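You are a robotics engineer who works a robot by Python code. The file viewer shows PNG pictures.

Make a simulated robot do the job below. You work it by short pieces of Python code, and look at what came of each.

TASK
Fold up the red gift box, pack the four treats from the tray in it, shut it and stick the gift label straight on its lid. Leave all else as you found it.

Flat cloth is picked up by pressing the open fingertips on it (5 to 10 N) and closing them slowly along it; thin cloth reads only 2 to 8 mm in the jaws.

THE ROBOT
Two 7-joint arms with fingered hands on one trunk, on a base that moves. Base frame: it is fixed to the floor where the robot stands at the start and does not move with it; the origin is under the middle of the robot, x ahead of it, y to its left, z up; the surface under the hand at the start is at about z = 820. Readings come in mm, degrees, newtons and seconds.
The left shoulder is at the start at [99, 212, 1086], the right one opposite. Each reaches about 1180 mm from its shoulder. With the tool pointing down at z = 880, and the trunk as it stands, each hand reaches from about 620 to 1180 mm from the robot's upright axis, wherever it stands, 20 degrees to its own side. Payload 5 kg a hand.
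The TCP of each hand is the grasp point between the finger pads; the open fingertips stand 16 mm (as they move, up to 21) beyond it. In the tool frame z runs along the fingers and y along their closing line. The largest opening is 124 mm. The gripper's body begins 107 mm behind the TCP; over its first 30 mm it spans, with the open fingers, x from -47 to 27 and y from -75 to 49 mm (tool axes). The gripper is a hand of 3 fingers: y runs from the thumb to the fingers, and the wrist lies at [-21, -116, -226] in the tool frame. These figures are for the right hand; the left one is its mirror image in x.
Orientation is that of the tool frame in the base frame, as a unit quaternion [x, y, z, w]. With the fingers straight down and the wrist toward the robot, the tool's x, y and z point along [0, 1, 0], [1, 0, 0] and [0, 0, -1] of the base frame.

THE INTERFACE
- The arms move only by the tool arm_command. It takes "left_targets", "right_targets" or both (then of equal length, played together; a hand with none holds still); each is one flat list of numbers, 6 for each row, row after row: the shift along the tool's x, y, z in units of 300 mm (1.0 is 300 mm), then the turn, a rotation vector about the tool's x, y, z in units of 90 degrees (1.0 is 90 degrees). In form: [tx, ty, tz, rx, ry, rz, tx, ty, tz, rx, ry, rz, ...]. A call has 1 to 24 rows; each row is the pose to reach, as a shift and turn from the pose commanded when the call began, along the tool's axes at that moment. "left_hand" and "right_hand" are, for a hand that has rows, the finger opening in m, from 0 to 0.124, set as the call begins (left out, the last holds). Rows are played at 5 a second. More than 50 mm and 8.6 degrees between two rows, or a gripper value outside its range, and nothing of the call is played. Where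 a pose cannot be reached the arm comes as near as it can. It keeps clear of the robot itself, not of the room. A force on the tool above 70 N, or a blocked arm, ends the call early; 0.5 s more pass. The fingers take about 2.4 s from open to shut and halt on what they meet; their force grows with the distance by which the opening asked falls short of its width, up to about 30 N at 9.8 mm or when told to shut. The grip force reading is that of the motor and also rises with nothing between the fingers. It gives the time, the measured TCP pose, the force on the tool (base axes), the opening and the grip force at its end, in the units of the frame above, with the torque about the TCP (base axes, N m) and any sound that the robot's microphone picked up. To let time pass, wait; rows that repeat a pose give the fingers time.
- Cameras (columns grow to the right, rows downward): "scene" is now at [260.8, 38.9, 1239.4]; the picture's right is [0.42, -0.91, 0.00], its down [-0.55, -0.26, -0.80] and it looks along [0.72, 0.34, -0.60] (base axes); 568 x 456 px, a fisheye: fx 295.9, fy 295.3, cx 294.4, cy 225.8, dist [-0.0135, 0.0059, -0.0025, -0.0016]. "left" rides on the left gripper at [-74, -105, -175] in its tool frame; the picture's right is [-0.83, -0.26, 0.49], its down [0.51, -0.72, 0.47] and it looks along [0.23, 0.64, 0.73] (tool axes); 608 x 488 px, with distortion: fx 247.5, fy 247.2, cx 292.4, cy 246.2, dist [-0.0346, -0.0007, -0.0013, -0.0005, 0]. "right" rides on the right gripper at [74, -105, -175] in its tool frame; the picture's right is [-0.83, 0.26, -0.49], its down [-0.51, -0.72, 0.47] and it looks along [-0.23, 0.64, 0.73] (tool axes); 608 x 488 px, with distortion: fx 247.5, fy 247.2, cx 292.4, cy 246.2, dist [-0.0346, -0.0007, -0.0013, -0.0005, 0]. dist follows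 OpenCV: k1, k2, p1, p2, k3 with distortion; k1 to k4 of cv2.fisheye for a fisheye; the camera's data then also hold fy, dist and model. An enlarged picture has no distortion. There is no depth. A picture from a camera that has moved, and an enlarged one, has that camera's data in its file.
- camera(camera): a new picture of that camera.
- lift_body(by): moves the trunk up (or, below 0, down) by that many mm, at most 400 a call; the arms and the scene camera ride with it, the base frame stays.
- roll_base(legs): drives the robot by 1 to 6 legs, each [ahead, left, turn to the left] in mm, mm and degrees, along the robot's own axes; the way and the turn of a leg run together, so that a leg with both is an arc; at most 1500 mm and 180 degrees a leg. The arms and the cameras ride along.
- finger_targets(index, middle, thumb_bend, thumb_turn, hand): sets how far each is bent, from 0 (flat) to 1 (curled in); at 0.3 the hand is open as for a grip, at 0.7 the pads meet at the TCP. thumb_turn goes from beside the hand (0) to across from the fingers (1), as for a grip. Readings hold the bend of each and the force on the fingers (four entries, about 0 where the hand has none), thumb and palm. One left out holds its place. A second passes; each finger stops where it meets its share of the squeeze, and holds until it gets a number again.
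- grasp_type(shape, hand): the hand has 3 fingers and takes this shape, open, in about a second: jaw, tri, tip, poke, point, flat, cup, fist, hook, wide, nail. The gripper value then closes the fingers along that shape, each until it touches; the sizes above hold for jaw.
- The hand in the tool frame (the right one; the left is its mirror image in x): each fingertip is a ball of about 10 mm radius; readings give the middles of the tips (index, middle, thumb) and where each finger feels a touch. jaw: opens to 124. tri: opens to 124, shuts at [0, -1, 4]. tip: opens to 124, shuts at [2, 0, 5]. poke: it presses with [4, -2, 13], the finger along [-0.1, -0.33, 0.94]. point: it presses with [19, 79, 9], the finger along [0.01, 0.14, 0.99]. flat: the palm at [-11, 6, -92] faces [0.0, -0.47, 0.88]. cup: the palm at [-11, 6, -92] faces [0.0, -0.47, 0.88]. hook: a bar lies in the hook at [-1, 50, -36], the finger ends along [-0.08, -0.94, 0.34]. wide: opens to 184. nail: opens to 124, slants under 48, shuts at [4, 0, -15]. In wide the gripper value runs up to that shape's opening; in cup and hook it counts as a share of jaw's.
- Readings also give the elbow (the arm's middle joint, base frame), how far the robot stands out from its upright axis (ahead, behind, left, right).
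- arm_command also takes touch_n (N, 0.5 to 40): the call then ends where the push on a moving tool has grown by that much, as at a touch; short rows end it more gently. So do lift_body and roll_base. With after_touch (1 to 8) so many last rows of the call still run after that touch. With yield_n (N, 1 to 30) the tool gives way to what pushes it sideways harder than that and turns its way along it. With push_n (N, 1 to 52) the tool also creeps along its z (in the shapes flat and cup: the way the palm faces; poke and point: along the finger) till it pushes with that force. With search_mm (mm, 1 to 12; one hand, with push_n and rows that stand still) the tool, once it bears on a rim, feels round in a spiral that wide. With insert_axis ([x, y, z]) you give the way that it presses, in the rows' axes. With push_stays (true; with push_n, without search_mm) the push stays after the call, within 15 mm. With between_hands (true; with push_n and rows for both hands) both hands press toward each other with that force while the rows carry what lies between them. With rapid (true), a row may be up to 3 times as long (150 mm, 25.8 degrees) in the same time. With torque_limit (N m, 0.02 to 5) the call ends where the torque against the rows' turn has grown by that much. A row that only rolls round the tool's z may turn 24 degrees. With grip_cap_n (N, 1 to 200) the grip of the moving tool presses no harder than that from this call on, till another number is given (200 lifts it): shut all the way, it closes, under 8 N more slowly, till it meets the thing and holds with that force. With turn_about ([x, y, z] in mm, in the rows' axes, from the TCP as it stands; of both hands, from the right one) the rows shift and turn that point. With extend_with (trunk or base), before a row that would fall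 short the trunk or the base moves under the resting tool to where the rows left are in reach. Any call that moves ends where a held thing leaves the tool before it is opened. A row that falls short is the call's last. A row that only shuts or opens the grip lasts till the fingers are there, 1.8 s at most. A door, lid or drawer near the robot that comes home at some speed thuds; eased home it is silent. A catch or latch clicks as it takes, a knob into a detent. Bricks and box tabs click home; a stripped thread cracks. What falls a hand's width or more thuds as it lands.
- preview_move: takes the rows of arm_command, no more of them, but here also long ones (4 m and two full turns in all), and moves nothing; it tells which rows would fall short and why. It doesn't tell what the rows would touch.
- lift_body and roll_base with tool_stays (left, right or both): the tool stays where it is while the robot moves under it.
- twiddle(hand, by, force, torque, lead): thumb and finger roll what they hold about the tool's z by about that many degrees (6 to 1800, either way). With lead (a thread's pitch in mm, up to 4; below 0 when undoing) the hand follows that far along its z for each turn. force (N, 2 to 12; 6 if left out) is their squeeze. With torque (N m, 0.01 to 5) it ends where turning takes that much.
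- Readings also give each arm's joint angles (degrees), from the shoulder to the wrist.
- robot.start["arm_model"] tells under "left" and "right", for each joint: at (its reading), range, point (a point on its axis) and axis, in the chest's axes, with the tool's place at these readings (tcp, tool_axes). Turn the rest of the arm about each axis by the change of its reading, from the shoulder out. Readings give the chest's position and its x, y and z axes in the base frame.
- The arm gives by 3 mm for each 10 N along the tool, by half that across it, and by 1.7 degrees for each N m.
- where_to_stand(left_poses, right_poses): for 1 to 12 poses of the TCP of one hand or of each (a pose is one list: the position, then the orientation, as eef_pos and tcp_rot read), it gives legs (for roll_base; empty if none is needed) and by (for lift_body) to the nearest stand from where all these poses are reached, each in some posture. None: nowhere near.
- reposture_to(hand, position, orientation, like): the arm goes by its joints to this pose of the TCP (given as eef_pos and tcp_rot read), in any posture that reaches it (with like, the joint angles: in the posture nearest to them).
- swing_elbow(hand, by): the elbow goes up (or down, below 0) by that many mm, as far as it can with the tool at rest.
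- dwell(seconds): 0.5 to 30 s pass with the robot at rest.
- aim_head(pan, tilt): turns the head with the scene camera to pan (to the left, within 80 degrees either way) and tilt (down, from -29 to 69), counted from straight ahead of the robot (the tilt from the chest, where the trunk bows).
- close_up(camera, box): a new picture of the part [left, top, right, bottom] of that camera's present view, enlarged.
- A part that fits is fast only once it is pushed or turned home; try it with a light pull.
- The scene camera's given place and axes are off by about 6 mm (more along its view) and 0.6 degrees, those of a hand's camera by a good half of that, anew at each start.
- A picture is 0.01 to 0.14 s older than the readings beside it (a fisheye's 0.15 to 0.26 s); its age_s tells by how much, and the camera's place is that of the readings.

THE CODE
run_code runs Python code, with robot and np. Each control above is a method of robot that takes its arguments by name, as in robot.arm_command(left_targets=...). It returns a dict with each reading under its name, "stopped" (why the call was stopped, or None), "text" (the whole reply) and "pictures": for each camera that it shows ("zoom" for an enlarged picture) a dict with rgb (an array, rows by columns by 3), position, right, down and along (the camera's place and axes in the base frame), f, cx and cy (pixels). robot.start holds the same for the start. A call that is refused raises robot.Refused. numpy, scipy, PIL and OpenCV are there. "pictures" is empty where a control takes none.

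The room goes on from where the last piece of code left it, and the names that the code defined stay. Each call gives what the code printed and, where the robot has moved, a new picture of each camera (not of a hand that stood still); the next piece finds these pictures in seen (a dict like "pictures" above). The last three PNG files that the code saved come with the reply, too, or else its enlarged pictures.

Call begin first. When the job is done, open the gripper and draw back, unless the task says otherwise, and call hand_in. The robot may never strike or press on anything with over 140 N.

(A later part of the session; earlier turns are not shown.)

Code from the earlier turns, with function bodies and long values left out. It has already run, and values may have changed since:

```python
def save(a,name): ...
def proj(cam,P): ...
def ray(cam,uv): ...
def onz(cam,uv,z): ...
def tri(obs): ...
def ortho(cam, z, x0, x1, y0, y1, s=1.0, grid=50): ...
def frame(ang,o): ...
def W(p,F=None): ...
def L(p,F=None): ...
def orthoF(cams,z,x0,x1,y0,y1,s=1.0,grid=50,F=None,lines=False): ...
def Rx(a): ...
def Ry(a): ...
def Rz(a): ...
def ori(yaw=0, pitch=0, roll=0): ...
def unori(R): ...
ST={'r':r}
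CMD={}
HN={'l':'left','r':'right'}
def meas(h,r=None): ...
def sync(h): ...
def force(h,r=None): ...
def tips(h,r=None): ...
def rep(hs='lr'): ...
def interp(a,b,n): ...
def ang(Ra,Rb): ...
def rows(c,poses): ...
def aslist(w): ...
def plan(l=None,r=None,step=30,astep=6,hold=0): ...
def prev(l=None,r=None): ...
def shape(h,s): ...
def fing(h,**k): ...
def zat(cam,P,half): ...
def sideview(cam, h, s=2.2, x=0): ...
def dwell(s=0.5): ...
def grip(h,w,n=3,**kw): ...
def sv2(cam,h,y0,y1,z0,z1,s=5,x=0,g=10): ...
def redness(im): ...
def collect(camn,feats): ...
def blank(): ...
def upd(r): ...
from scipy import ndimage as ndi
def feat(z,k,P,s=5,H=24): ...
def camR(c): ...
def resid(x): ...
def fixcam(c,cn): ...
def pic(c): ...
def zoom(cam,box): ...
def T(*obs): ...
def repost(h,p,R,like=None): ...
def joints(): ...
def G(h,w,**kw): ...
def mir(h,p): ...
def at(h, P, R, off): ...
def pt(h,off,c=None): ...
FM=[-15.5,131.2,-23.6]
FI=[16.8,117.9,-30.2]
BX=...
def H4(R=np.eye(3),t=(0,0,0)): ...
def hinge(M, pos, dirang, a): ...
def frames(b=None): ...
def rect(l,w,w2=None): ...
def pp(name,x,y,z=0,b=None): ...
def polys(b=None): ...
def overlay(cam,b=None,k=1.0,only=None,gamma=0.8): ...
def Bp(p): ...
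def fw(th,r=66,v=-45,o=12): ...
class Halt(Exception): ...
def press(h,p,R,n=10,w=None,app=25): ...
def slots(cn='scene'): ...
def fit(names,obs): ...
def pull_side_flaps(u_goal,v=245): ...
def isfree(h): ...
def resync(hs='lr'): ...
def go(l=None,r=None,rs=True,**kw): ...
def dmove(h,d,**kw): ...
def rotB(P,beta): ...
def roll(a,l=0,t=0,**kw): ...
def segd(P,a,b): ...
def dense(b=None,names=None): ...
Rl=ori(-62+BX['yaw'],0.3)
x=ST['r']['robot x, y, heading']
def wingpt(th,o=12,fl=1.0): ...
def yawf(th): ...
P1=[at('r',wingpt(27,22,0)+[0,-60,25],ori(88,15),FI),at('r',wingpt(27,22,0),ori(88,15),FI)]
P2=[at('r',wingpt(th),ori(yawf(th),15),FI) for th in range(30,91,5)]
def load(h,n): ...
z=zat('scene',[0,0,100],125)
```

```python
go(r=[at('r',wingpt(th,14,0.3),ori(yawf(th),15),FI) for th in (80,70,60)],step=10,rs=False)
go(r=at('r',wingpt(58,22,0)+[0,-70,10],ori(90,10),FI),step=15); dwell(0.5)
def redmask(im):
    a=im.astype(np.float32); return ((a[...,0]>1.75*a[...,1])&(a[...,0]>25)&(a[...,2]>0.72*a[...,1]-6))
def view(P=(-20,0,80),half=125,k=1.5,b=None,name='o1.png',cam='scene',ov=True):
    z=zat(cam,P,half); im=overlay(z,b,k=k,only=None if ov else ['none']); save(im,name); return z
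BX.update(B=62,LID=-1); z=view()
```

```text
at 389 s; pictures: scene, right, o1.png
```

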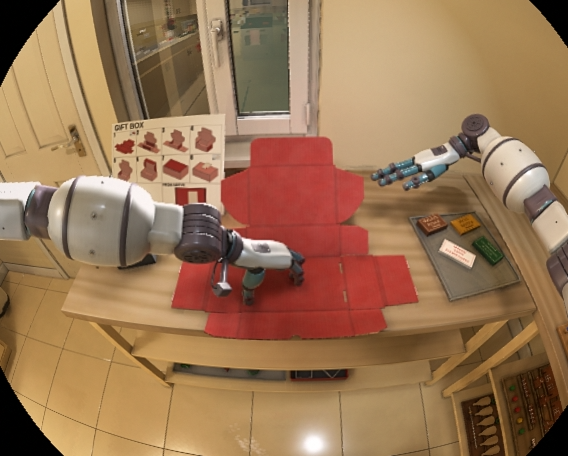

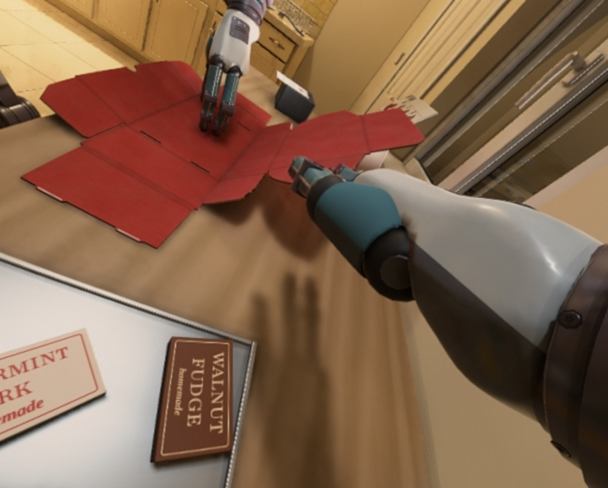

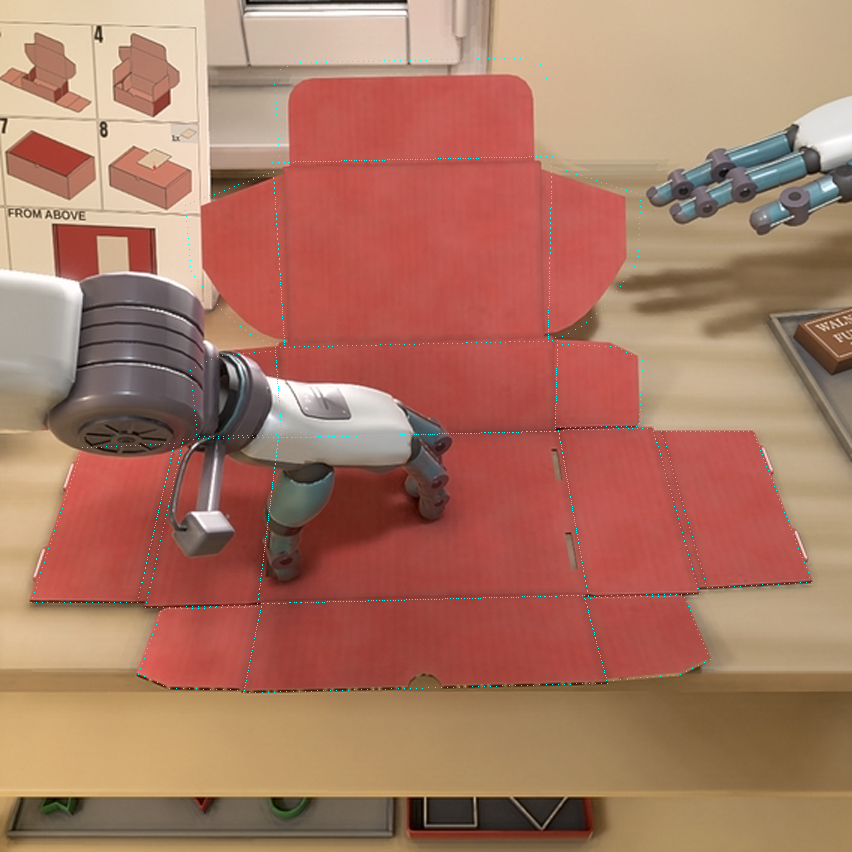

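```python
def px(z,k,uv): return (z,(np.array(uv,float)+0.5)/k-0.5)
k=1.5
fit(['B','LID'],[(*px(z,k,(284,162)),'LID',154.5,112.5),(*px(z,k,(540,160)),'LID',154.5,-112.5),(*px(z,k,(201,208)),'WL',73.5,-122),(*px(z,k,(626,198)),'WR',73.5,122),(*px(z,k,(639,357)),'BR',74,64)])
dwell(10); z=view()
```

```text
{'B': np.float64(50.4), 'LID': np.float64(-5.0)} [3.6 0.7 2.7 2.  0.7]
at 399 s; pictures: scene, left, o1.png
```

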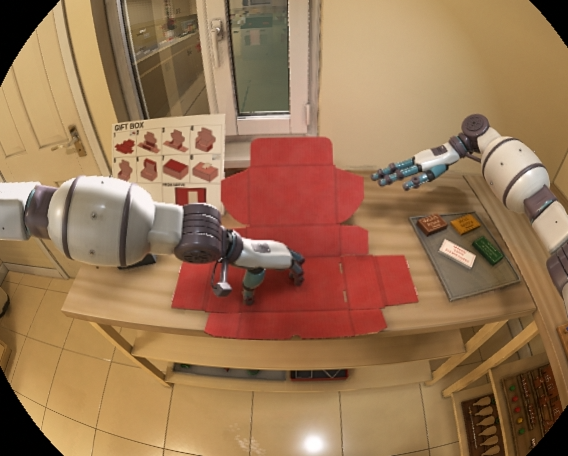

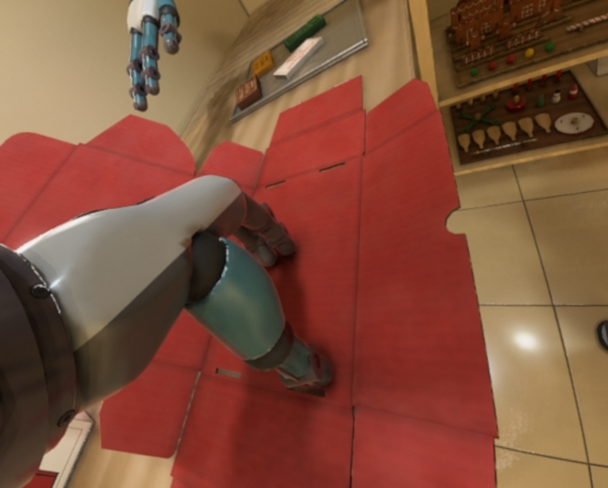

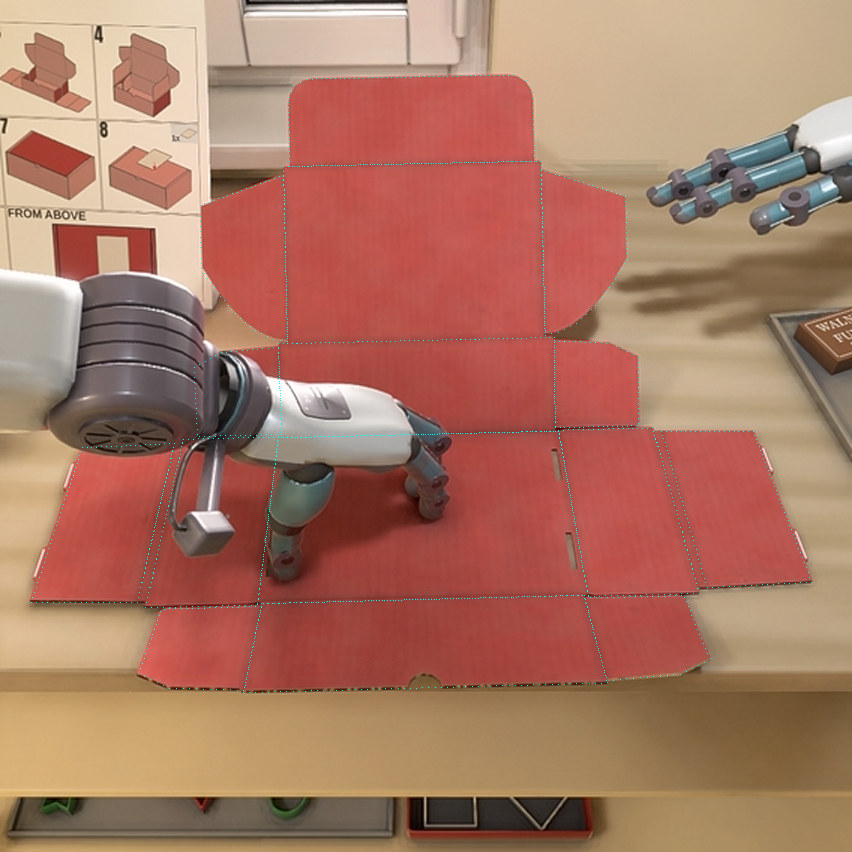

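```python
BX.update(B=49,LID=-3)
dmove('l',[0,0,30],step=4,tol=25); go(l=([-130,80,110],ori(-40,10)))
shape('l','flat'); fing('r',index=0,middle=1,thumb_bend=1,thumb_turn=1); dwell(1.5); print(ST['r']['right_fingertips'])
Rl=ori(-35,12,-6)
p,_=at('l',Bp([15,-55,11]),Rl,FM)
press('l',p,Rl,17,app=45); joints()
z=view()
```

```text
[[15.9, 119.5, -29.7], [-14.3, -26.1, -40.1], [19.0, 43.4, -42.7]]
  >> stopped in row 7 (left hand): the force on the tool changed by as much as was asked; the commanded pose now lies on the row's line, as far along as the tool got
l t 414.2 p [-156.6    5.   -49.2] ypr [-35.1  15.3  -5.8] F [ 0.6 -0.8 14.7] w 0.0 ff [0.1, 14.4, 0.1, 0.1, 0.0, 0.0] tips [[-77.8, -66.7, 13.6], [-47.0, -51.4, 9.6], [-141.5, -60.6, 29.8]]
left [86.8, 51.4, -104.0, 129.8, -0.2, -45.9, 79.5] elbow [-328.  558.  266.]
right [89.0, 42.6, -53.0, 58.6, 110.5, -86.8, -81.0] elbow [-266. -518.  283.]
at 414 s; pictures: scene, right, left, o1.png
```

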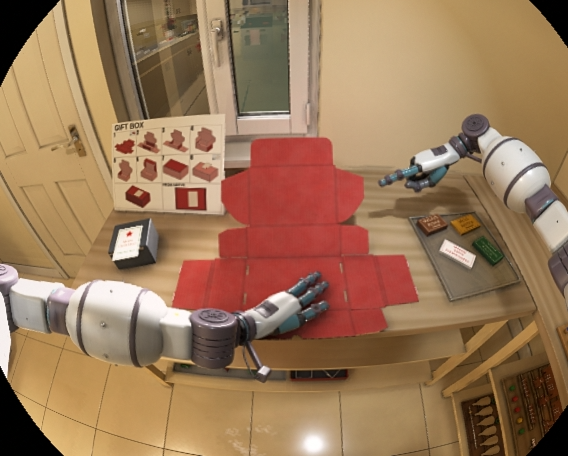

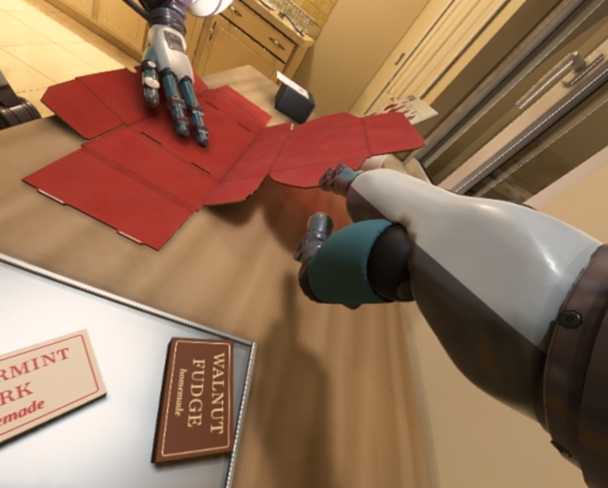

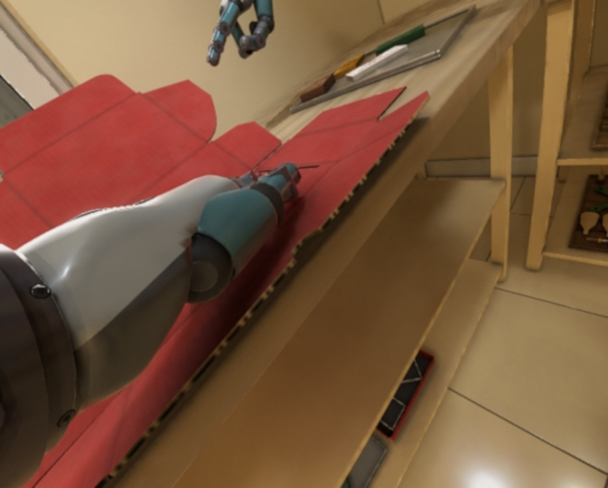

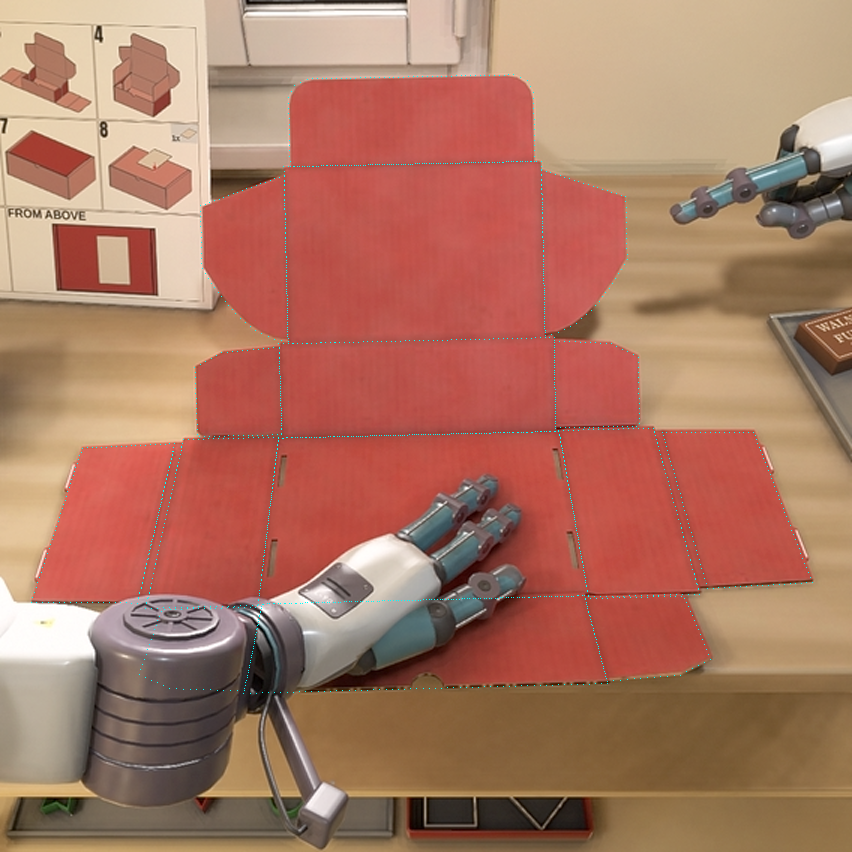

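```python
def bpt(th,o=12,fl=1.0):
    t=np.interp(th,[80,115],[50,25]); s=np.interp(th,[80,115],[97,55])
    return pp('WR',t,s,-o,dict(BX,B=th,LID=-3+10*fl,WR=np.interp(th,[80,115],[12,8])*fl))
def byaw(th): return np.interp(th,[50,85,118],[92,102,102])
def bpose(th,o=12,fl=1.0,d=(0,0,0)): return at('r',bpt(th,o,fl)+d,ori(byaw(th),12),FI)
print(prev(r=[bpose(49,22,0,(0,-60,15)),bpose(49,22,0)]+[bpose(t) for t in range(55,119,7)]))
go(r=bpose(49,22,0,(0,-60,15))); go(r=bpose(49,22,0),step=8)
for seg in ((50,60,70,80),(90,100),(110,118)):
    go(r=[bpose(t) for t in seg],step=7,hold=2,rs=False); print(force('r').round(1),ST['r']['right_finger forces'],force('l').round(1))
joints()
for i in range(3): dwell(3); print(ST['r']['right_finger forces'])
z1=view(b=dict(BX,B=118,LID=7,WR=8),name='o1.png'); c1=pic('left')
save(overlay(c1,dict(BX,B=118,LID=7,WR=8),k=1.5),'o2.png')
```

```text
every row is in reach
right fingertips at the last pose, as now bent (base frame): [[861.0, -71.0, 945.0], [952.0, -172.0, 958.0], [898.0, -138.0, 941.0]]
[1.  0.4 0.3] [0.8, 0.0, 0.0, 0.1, 0.0, 0.0] [ 3.7 -0.9 16.1]
[ 0.7 -0.4 -0.3] [1.2, 0.1, 0.1, 0.0, 0.0, 0.0] [ 3.  -0.9 16.9]
[1.2 1.1 0.1] [1.5, 0.1, 0.1, 0.1, 0.0, 0.1] [ 2.3  0.  17.8]
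left [86.2, 51.4, -103.8, 129.7, -1.3, -45.6, 79.8] elbow [-329.  557.  269.]
right [75.3, 51.8, -51.2, 90.3, 113.4, -80.1, -74.8] elbow [-353. -577.  244.]
[1.0, 0.1, 0.0, 0.0, 0.0, 0.1]
[0.8, 0.1, 0.0, 0.1, 0.0, 0.0]
[1.1, 0.0, 0.1, 0.1, 0.0, 0.1]
at 437 s; pictures: scene, right, left, o1.png, o2.png
```

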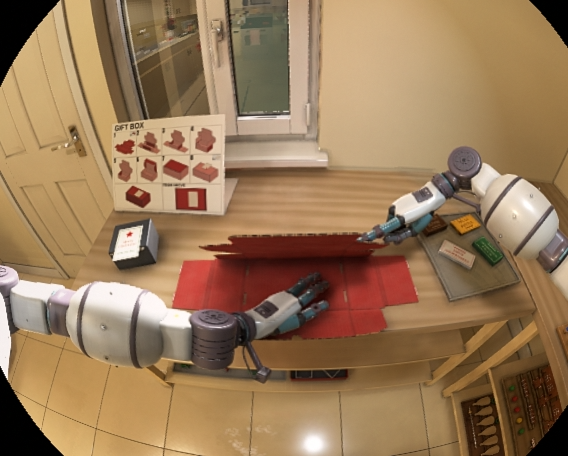

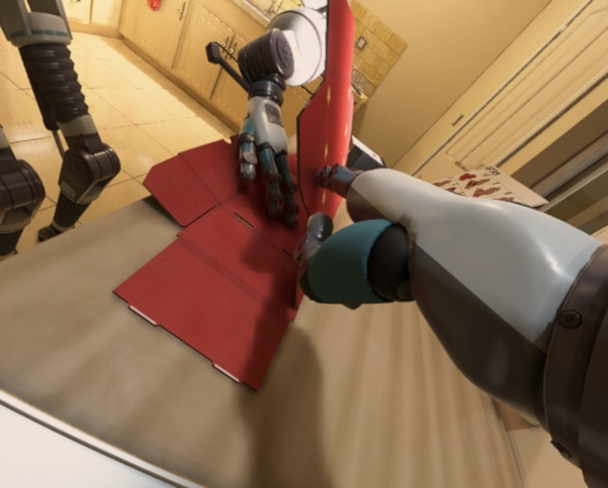

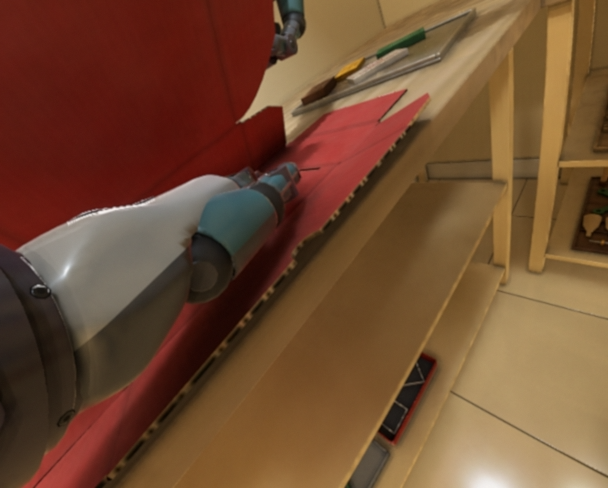

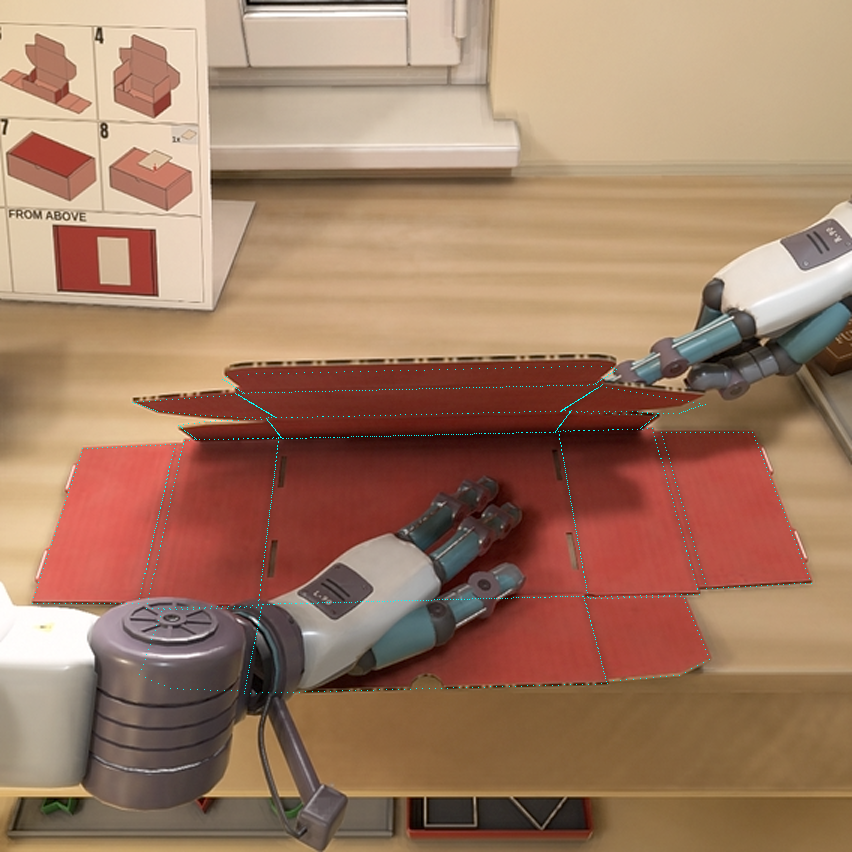

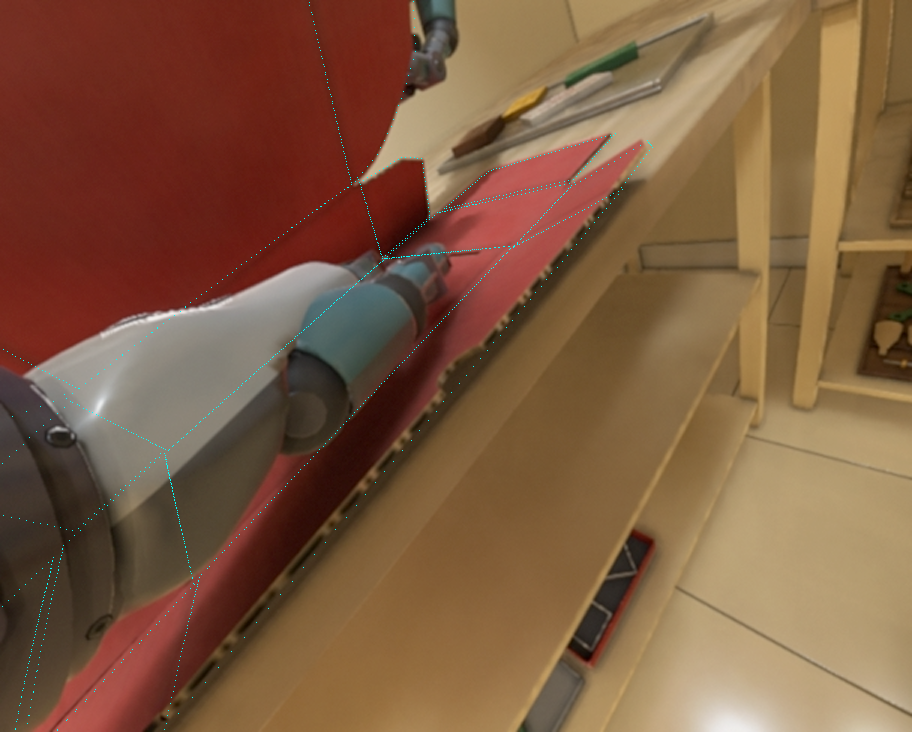

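```python
for th in (108,100,92,84,76):
    go(r=bpose(th,13,np.interp(th,[88,118],[0.2,1])),step=6,hold=2,rs=False); print(th,ST['r']['right_finger forces'][0])
go(r=bpose(72,22,0,(0,-50,0)),step=10); dwell(1)
BX.update(B=82,LID=0); z=view(); c1=pic('left'); c2=pic('right'); save(np.hstack([overlay(c1),overlay(c2)]),'o2.png')
```

```text
108 0.5
100 0.2
92 0.0
84 0.0
76 0.0
at 448 s; pictures: scene, right, o1.png, o2.png
```

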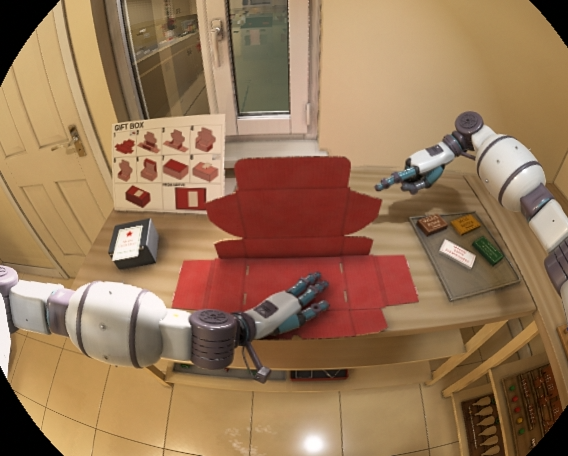

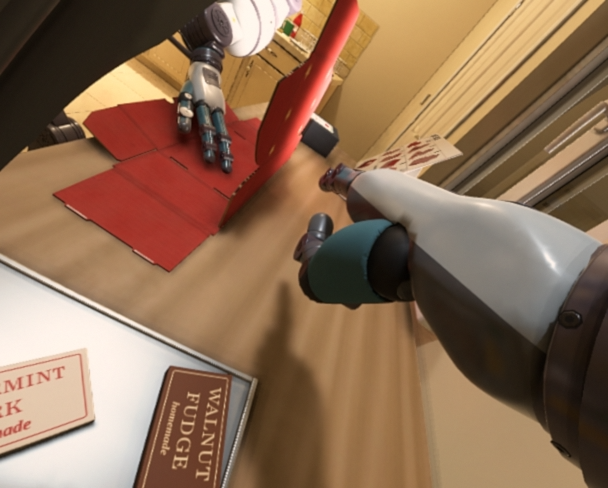

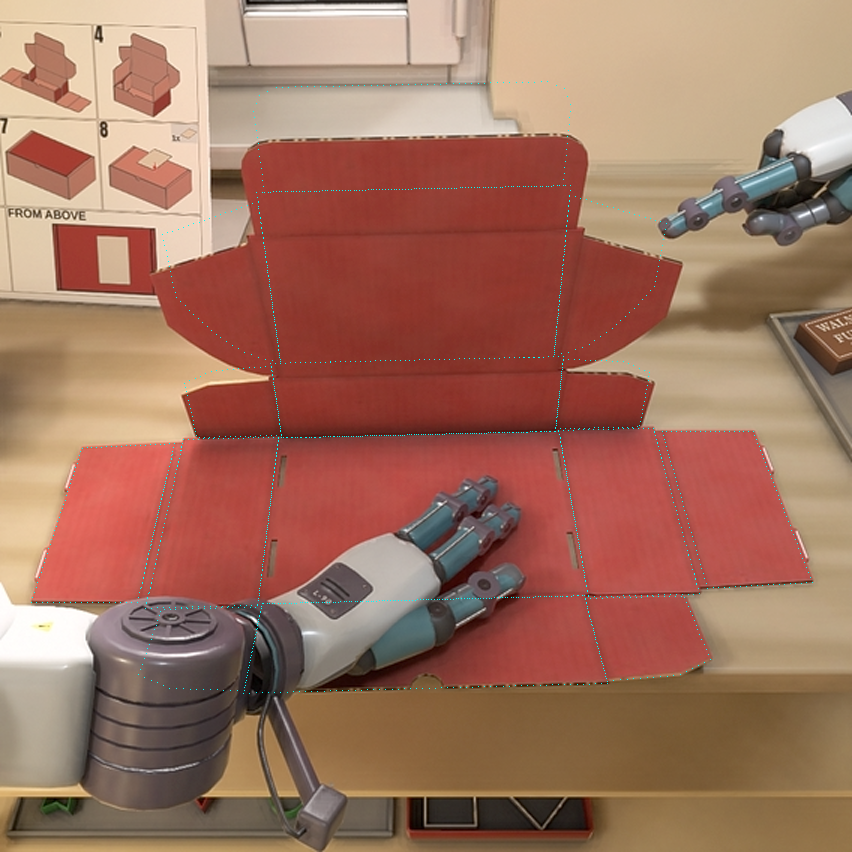

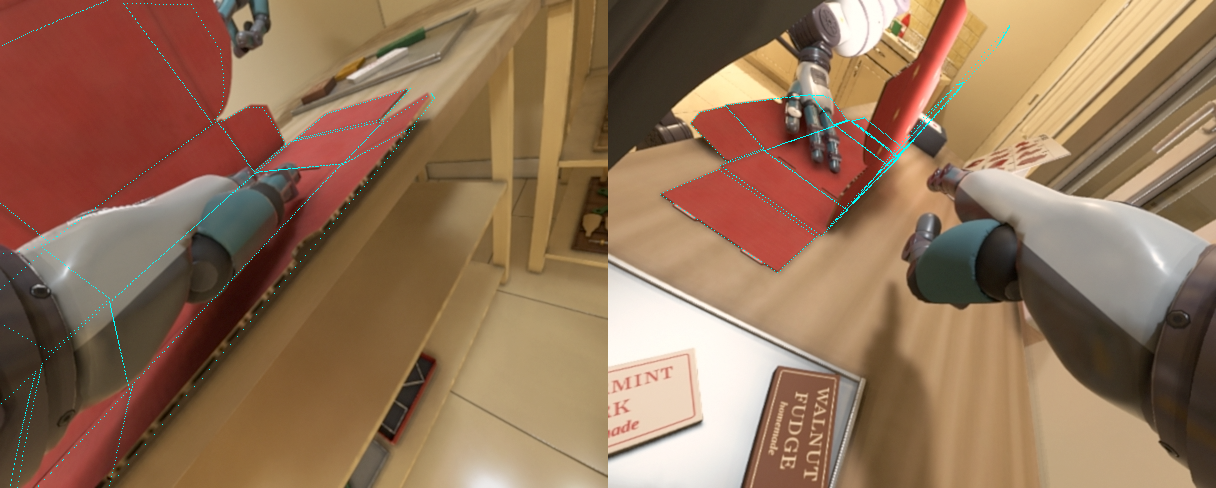

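```python
k=1.5
fit(['B','LID','WR'],[(*px(z,k,(248,235)),'LID',154.5,112.5),(*px(z,k,(584,227)),'LID',154.5,-112.5),(*px(z,k,(152,272)),'WL',73.5,-122),(*px(z,k,(682,262)),'WR',73.5,122),(*px(z,k,(655,382)),'BR',74,64),(*px(z,k,(181,395)),'BL',74,-64),(*px(z,k,(272,376)),'B',83,120.5)])
z=view()
```

```text
{'B': np.float64(93.2), 'LID': np.float64(2.2), 'WR': np.float64(2.0)} [0.6 1.1 1.9 0.6 1.9 1.2 3. ]
at 448 s; pictures: o1.png
```

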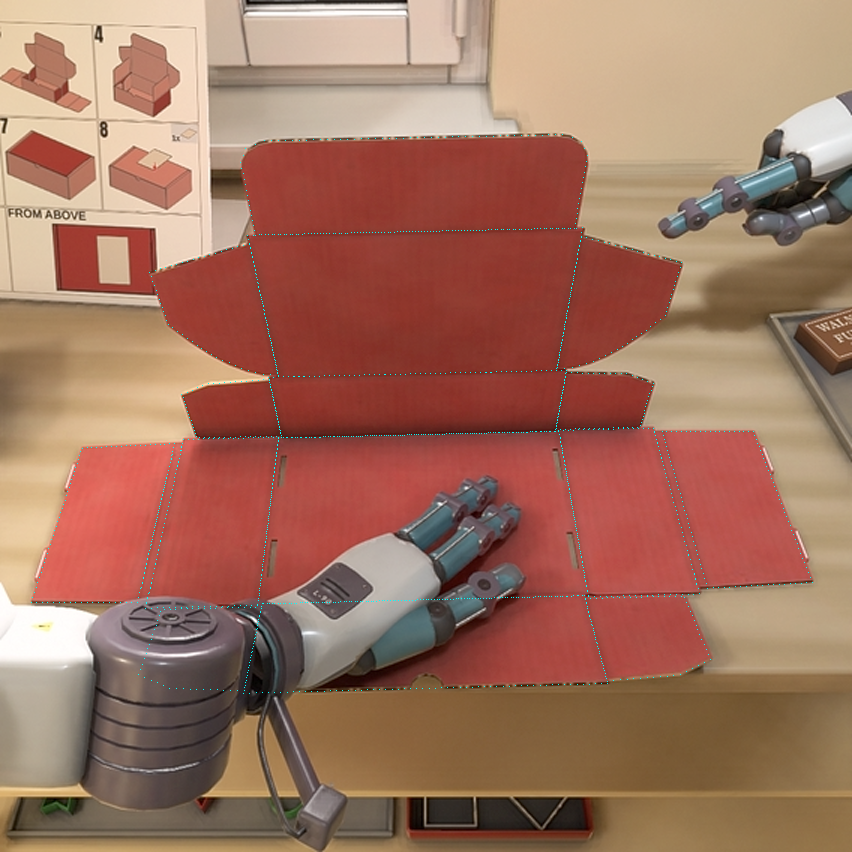

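```python
def lpt(th,lid,o=12,s=110,v=-70): return pp('LID',s,v,o,dict(BX,B=th,LID=lid))
Rr=ori(50,12)
go(r=[at('r',[60,-270,200],ori(80,12),FI),at('r',[-60,-200,200],Rr,FI),at('r',lpt(93,2,30),Rr,FI)])
go(r=[at('r',lpt(th,np.interp(th,[66,93],[-12,2])),Rr,FI) for th in (93,85,75,64)],step=7,hold=2); print(ST['r']['right_finger forces'][0])
dwell(2); print(ST['r']['right_finger forces'][0])
go(r=[at('r',lpt(th,np.interp(th,[66,93],[-12,2])),Rr,FI) for th in (75,85,97)],step=8,rs=False); go(r=at('r',[-60,-200,200],Rr,FI)); dwell(1)
BX.update(B=86,LID=0,WR=0); z=view()
```

```text
0.5
0.3
at 466 s; pictures: scene, right, o1.png
```

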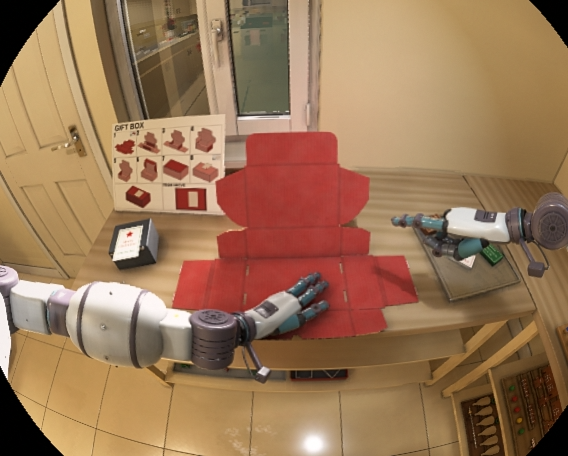

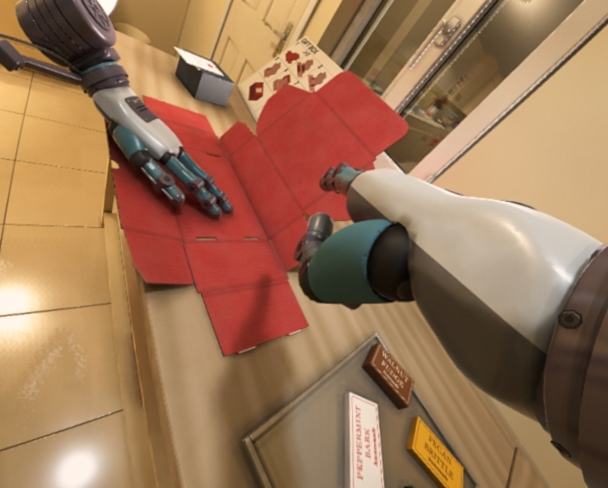

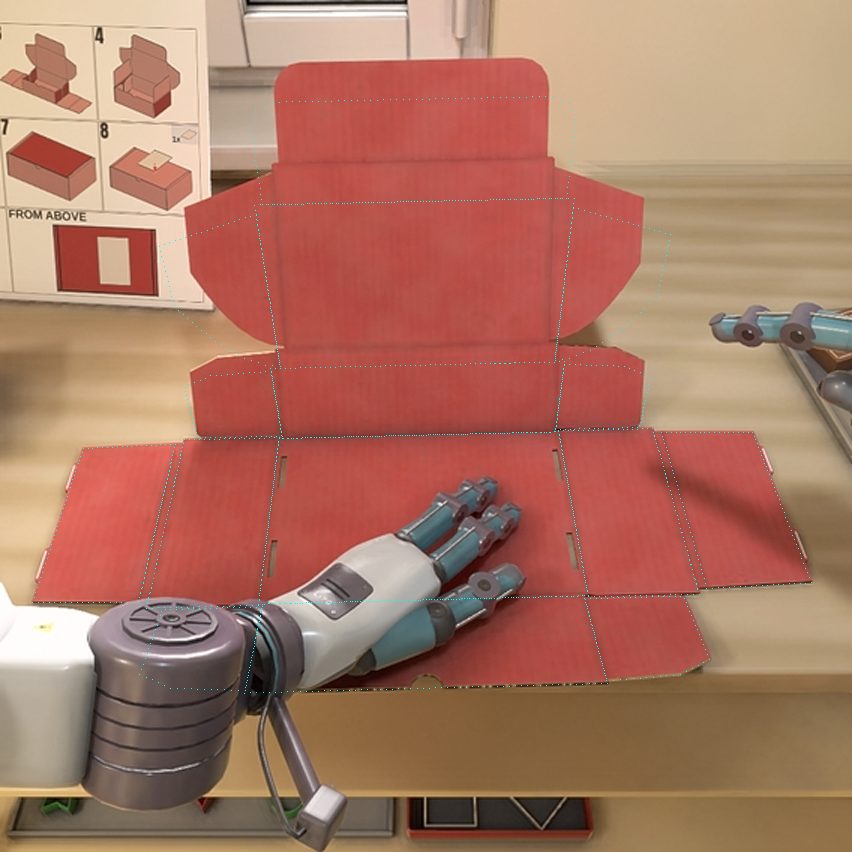

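```python
fit(['B','LID'],[(*px(z,k,(272,164)),'LID',154.5,112.5),(*px(z,k,(554,157)),'LID',154.5,-112.5),(*px(z,k,(185,207)),'WL',73.5,-122),(*px(z,k,(643,197)),'WR',73.5,122),(*px(z,k,(643,360)),'BR',74,64),(*px(z,k,(191,372)),'BL',74,-64)])
dwell(5); z=view(k=1.5)
```

```text
{'B': np.float64(62.9), 'LID': np.float64(0.3)} [0.  1.1 0.9 0.5 0.8 0.6]
at 471 s; pictures: scene, o1.png
```

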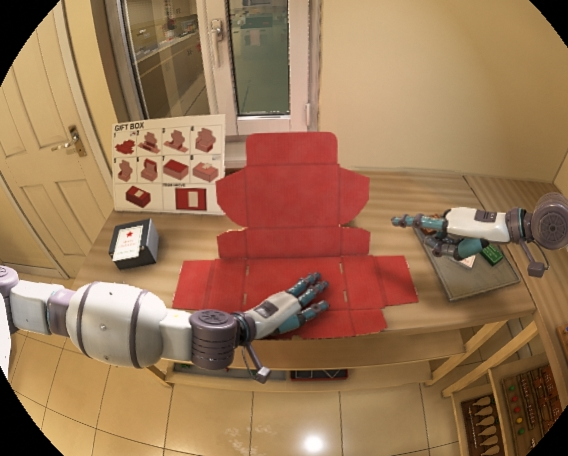

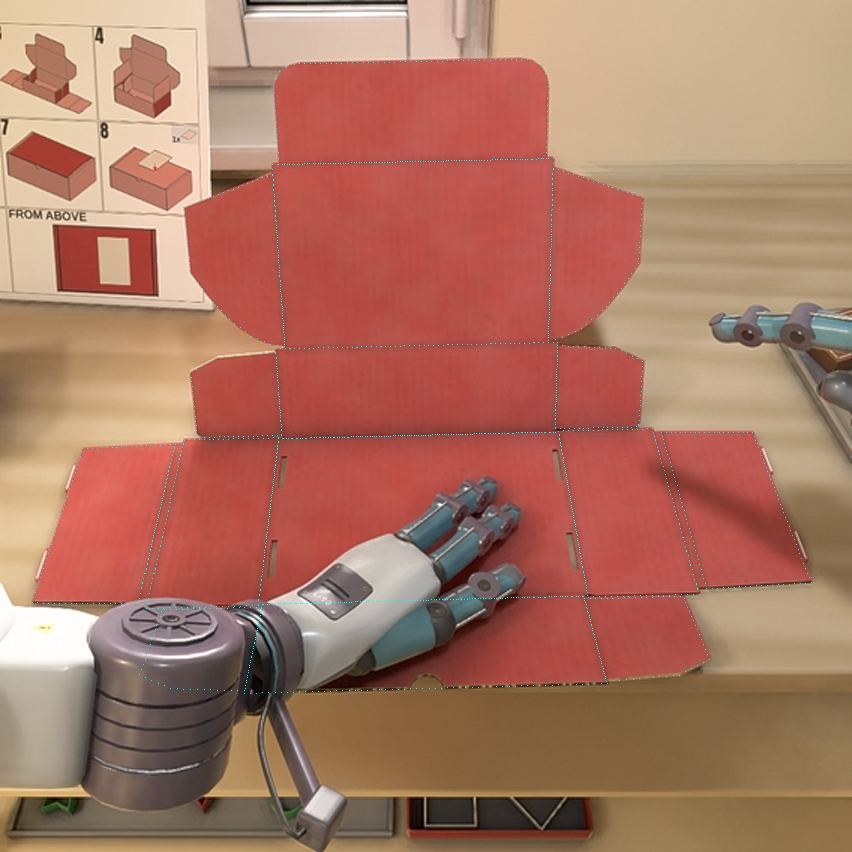

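```python
KIDS={'B':['B','BL','BR','LID','WL','WR','TK'],'F':['F','FL','FR'],'LID':['LID','WL','WR','TK'],'SL':['SL','IL'],'SR':['SR','IR'],'TL':['IL'],'TR':['IR']}
def prep(c,sig=1.2):
    a=np.log(c['rgb'].astype(np.float32)+12); gx=[];gy=[]
    for ch in (0,1):
        gx.append(ndi.gaussian_filter(a[...,ch],sig,order=(0,1))); gy.append(ndi.gaussian_filter(a[...,ch],sig,order=(1,0)))
    return c,gx,gy
def escore(pc,b,names):
    Ps=polys(b); A=[];Bq=[]
    for n in names:
        P=Ps[n]
        for i in range(len(P)):
            a,c=P[i],P[(i+1)%len(P)]; m=max(2,int(np.linalg.norm(a-c)/4)); Q=np.linspace(a,c,m+1); A.append(Q[:-1]); Bq.append(Q[1:])
    A=np.concatenate(A); Bq=np.concatenate(Bq); s=0
    for c,gx,gy in pc:
        ua=proj(c,W(A)); ub=proj(c,W(Bq)); u=(ua+ub)/2; t=ub-ua; t/=np.linalg.norm(t,axis=1,keepdims=True)+1e-9
        h,w=gx[0].shape; ok=(u[:,0]>1)&(u[:,0]<w-2)&(u[:,1]>1)&(u[:,1]<h-2)
        g=0
        for ch in (0,1):
            g=g+abs(-t[ok,1]*ndi.map_coordinates(gx[ch],u[ok].T[::-1],order=1)+t[ok,0]*ndi.map_coordinates(gy[ch],u[ok].T[::-1],order=1))
        s+=np.minimum(g,0.15).sum()
    return s/len(A)
def scan(cams,par,lo,hi,names=None,st=1.0,b=None,quiet=False):
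    pc=[prep(c,1.6) for c in cams]; b=b if b is not None else BX; names=names or KIDS.get(par,[par])
    xs=np.arange(lo,hi+1e-6,st); sc=np.array([escore(pc,dict(b,**{par:x}),names) for x in xs]); i=sc.argmax()
    xs2=np.linspace(xs[i]-st,xs[i]+st,9); s2=[escore(pc,dict(b,**{par:x}),names) for x in xs2]; b[par]=float(xs2[np.argmax(s2)])
    if not quiet: print(par,round(b[par],1),'score',round(max(s2),3),'median',round(float(np.median(sc)),3))
    return b[par]
scan([z],'B',40,110); scan([z],'LID',-10,10)
def fold_back(th1,holds=2.0):
    th0=BX['B']
    go(r=[at('r',[40,-270,190],ori(80,12),FI),bpose(th0-3,22,0,(0,-60,10))]) if meas('r')[0][0]<-80 else go(r=bpose(th0-3,22,0,(0,-60,10)))
    go(r=bpose(th0-3,22,0),step=10)
    go(r=[bpose(t,12,0.7) for t in np.linspace(th0,th1,6)],step=7,hold=2,rs=False); f0=ST['r']['right_finger forces'][0]
    dwell(holds); zz=zat('scene',[-20,0,80],125); b=dict(BX,LID=4); scan([zz],'B',th1-12,th1+12,names=['B','BL','BR'],b=b); print('force',f0,ST['r']['right_finger forces'][0])
    go(r=[bpose(t,13,0.3) for t in np.linspace(th1,th1-32,5)],step=6,rs=False); go(r=bpose(th1-32,22,0,(0,-60,10)),step=12); dwell(1)
    zz=zat('scene',[-20,0,80],125); scan([zz],'B',55,110); scan([zz],'LID',-10,10); scan([zz],'B',BX['B']-3,BX['B']+3); return zz
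z=fold_back(103); save(overlay(z,k=1.5),'o1.png')
```

```text
B 65.5 score 0.065 median 0.024
LID -0.8 score 0.069 median 0.057
B 104.0 score 0.074 median 0.057
force 0.8 0.6
B 80.5 score 0.073 median 0.032
LID -1.0 score 0.071 median 0.045
B 80.5 score 0.073 median 0.066
at 491 s; pictures: scene, right, o1.png
```

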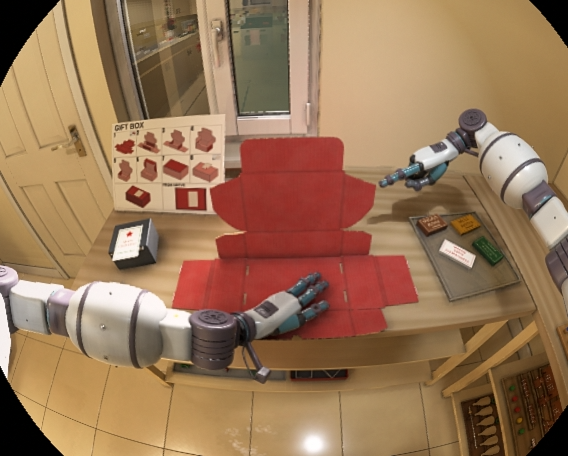

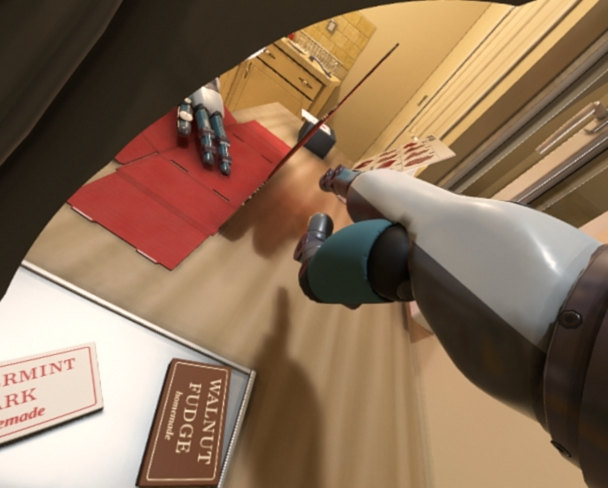

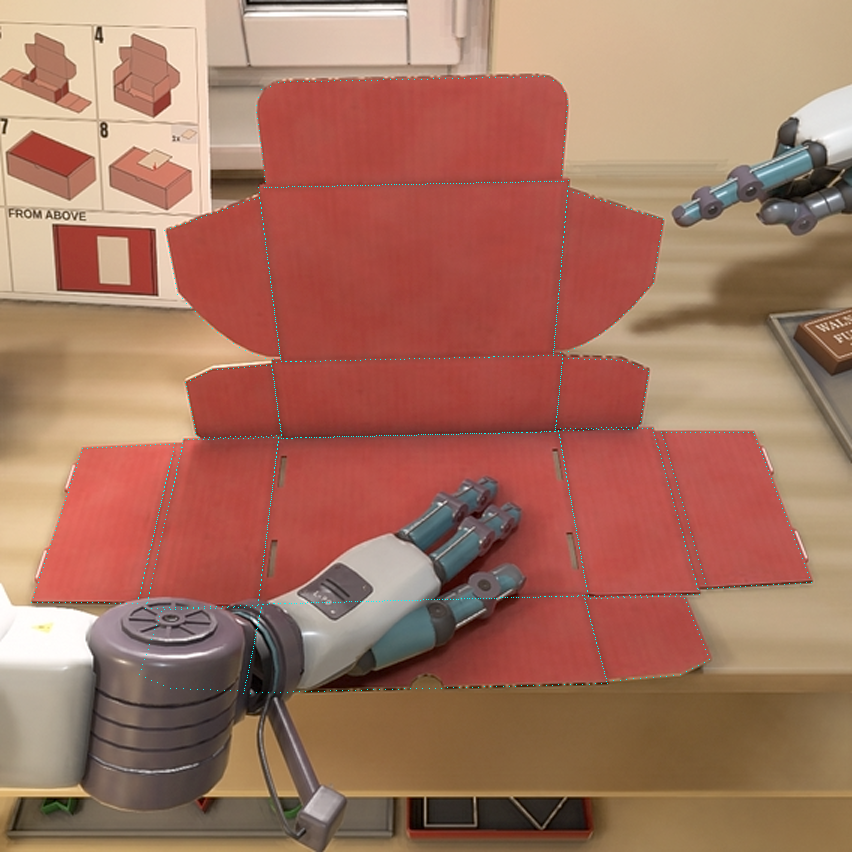

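```python
z=fold_back(110); save(overlay(z,k=1.2),'o1.png')
```

```text
B 123.0 score 0.081 median 0.057
force 0.7 0.4
B 83.8 score 0.075 median 0.032
LID -0.8 score 0.072 median 0.039
B 83.8 score 0.075 median 0.068
at 508 s; pictures: scene, right, o1.png
```

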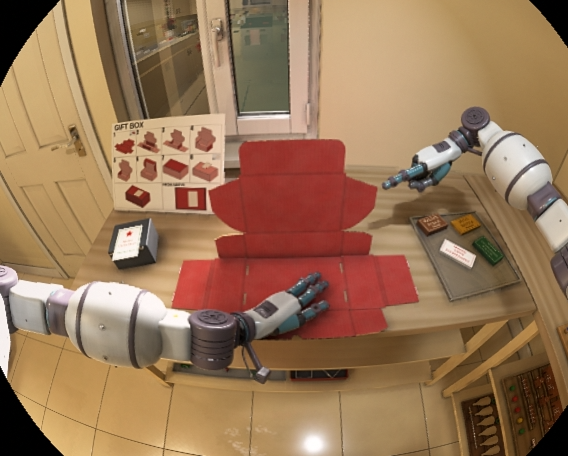

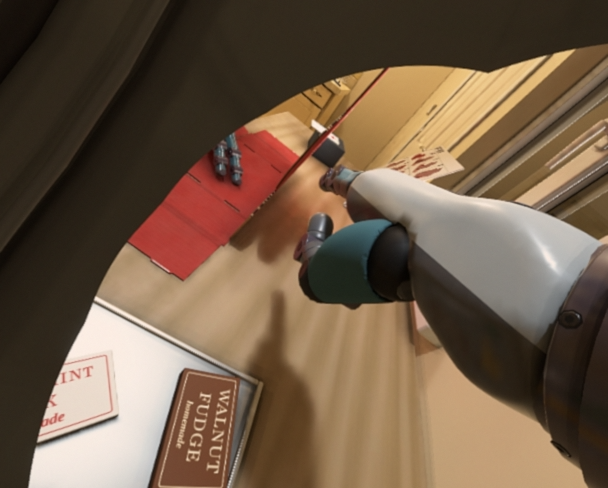

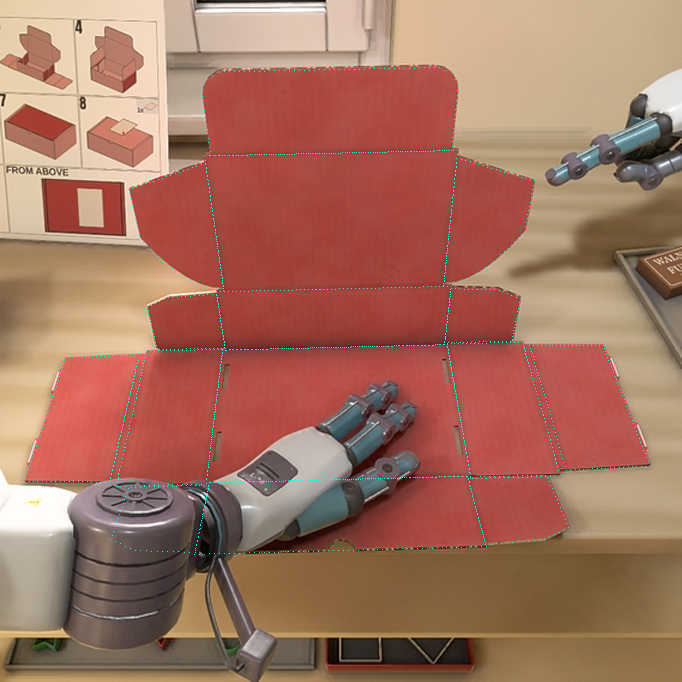

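```python
z=fold_back(113.5)
def earpt(name,a,o=12,r=52,s=44,wall=None):
    b=dict(BX,**{name:a}); 
    if wall is not None: b[name[0]]=wall
    sg=1 if name in('BR','FL') else -1
    return pp(name,r,sg*s,-o,b)
def eyaw(a): return np.interp(a,[0,60,115],[100,92,85])
def epose(a,o=12,d=(0,0,0),wall=None): return at('r',earpt('BR',a,o,wall=wall)+d,ori(eyaw(a),0),FI)
print([earpt('BR',a).round() for a in (0,45,90,112)])
print(prev(r=[epose(0,24,(0,-50,40)),epose(0,24)]+[epose(a) for a in range(0,113,16)]))
blank()
```

```text
B 126.0 score 0.113 median 0.065
force 0.9 0.6
B 87.5 score 0.079 median 0.034
LID -0.8 score 0.074 median 0.039
B 87.5 score 0.079 median 0.064
[array([  34., -166.,   45.]), array([  -6., -160.,   46.]), array([ -31., -128.,   47.]), array([ -32., -108.,   47.])]
every row is in reach
right fingertips at the last pose, as now bent (base frame): [[864.0, -42.0, 869.0], [922.0, -159.0, 908.0], [881.0, -116.0, 880.0]]
at 525 s; pictures: scene, right, n.png
```

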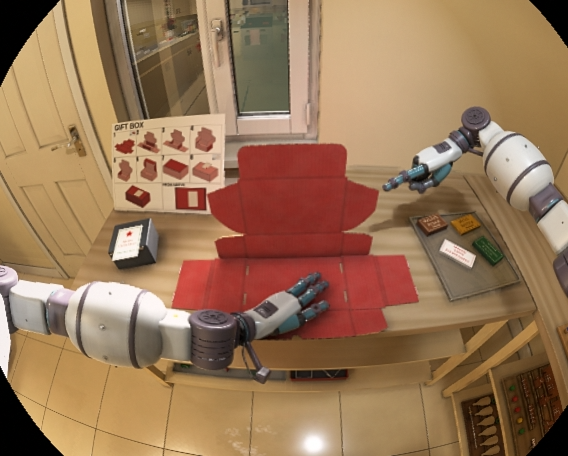

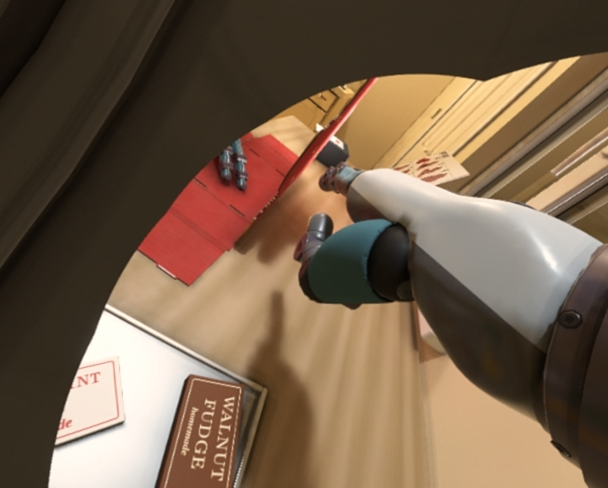

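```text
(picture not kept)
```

```python
go(r=[epose(0,30,(0,-50,60)),epose(0,26,(0,-20,0))],step=15); go(r=epose(0,22),step=8)
for seg in ((0,15,30,45),(60,75,90),(100,110)):
    go(r=[epose(a,wall=90) for a in seg],step=5,hold=2,rs=False); print(force('r').round(1),ST['r']['right_finger forces'])
dwell(3); print(ST['r']['right_finger forces'])
a=overlay(zat('scene',[-20,-100,40],55),dict(BX,BR=110,B=90),only=['B','BR','base'])
go(r=[epose(a_,14) for a_ in (100,85,70)],step=6,rs=False); go(r=epose(70,30,(-10,-50,40)),step=12); dwell(1)
zz=zat('scene',[-20,0,80],125); scan([zz],'B',70,100,names=['B','LID','WL','WR','TK'])
z=zat('scene',[-20,-100,40],55); scan([z],'BR',40,110)
save(np.hstack([a,overlay(z,only=['B','BR','base'])]),'o1.png')
```

```text
[ 0.9  0.  -1.5] [0.9, 0.1, 0.0, 0.0, 0.0, 0.0]
[-1.1  0.  -0.6] [0.4, 0.1, 0.1, 0.0, 0.0, 0.1]
[-0.9 -0.2 -0.1] [0.9, 0.1, 0.0, 0.0, 0.0, 0.1]
[0.4, 0.1, 0.0, 0.2, 0.0, 0.1]
B 69.0 score 0.039 median 0.017
BR 101.2 score 0.045 median 0.023
at 546 s; pictures: scene, right, o1.png
```

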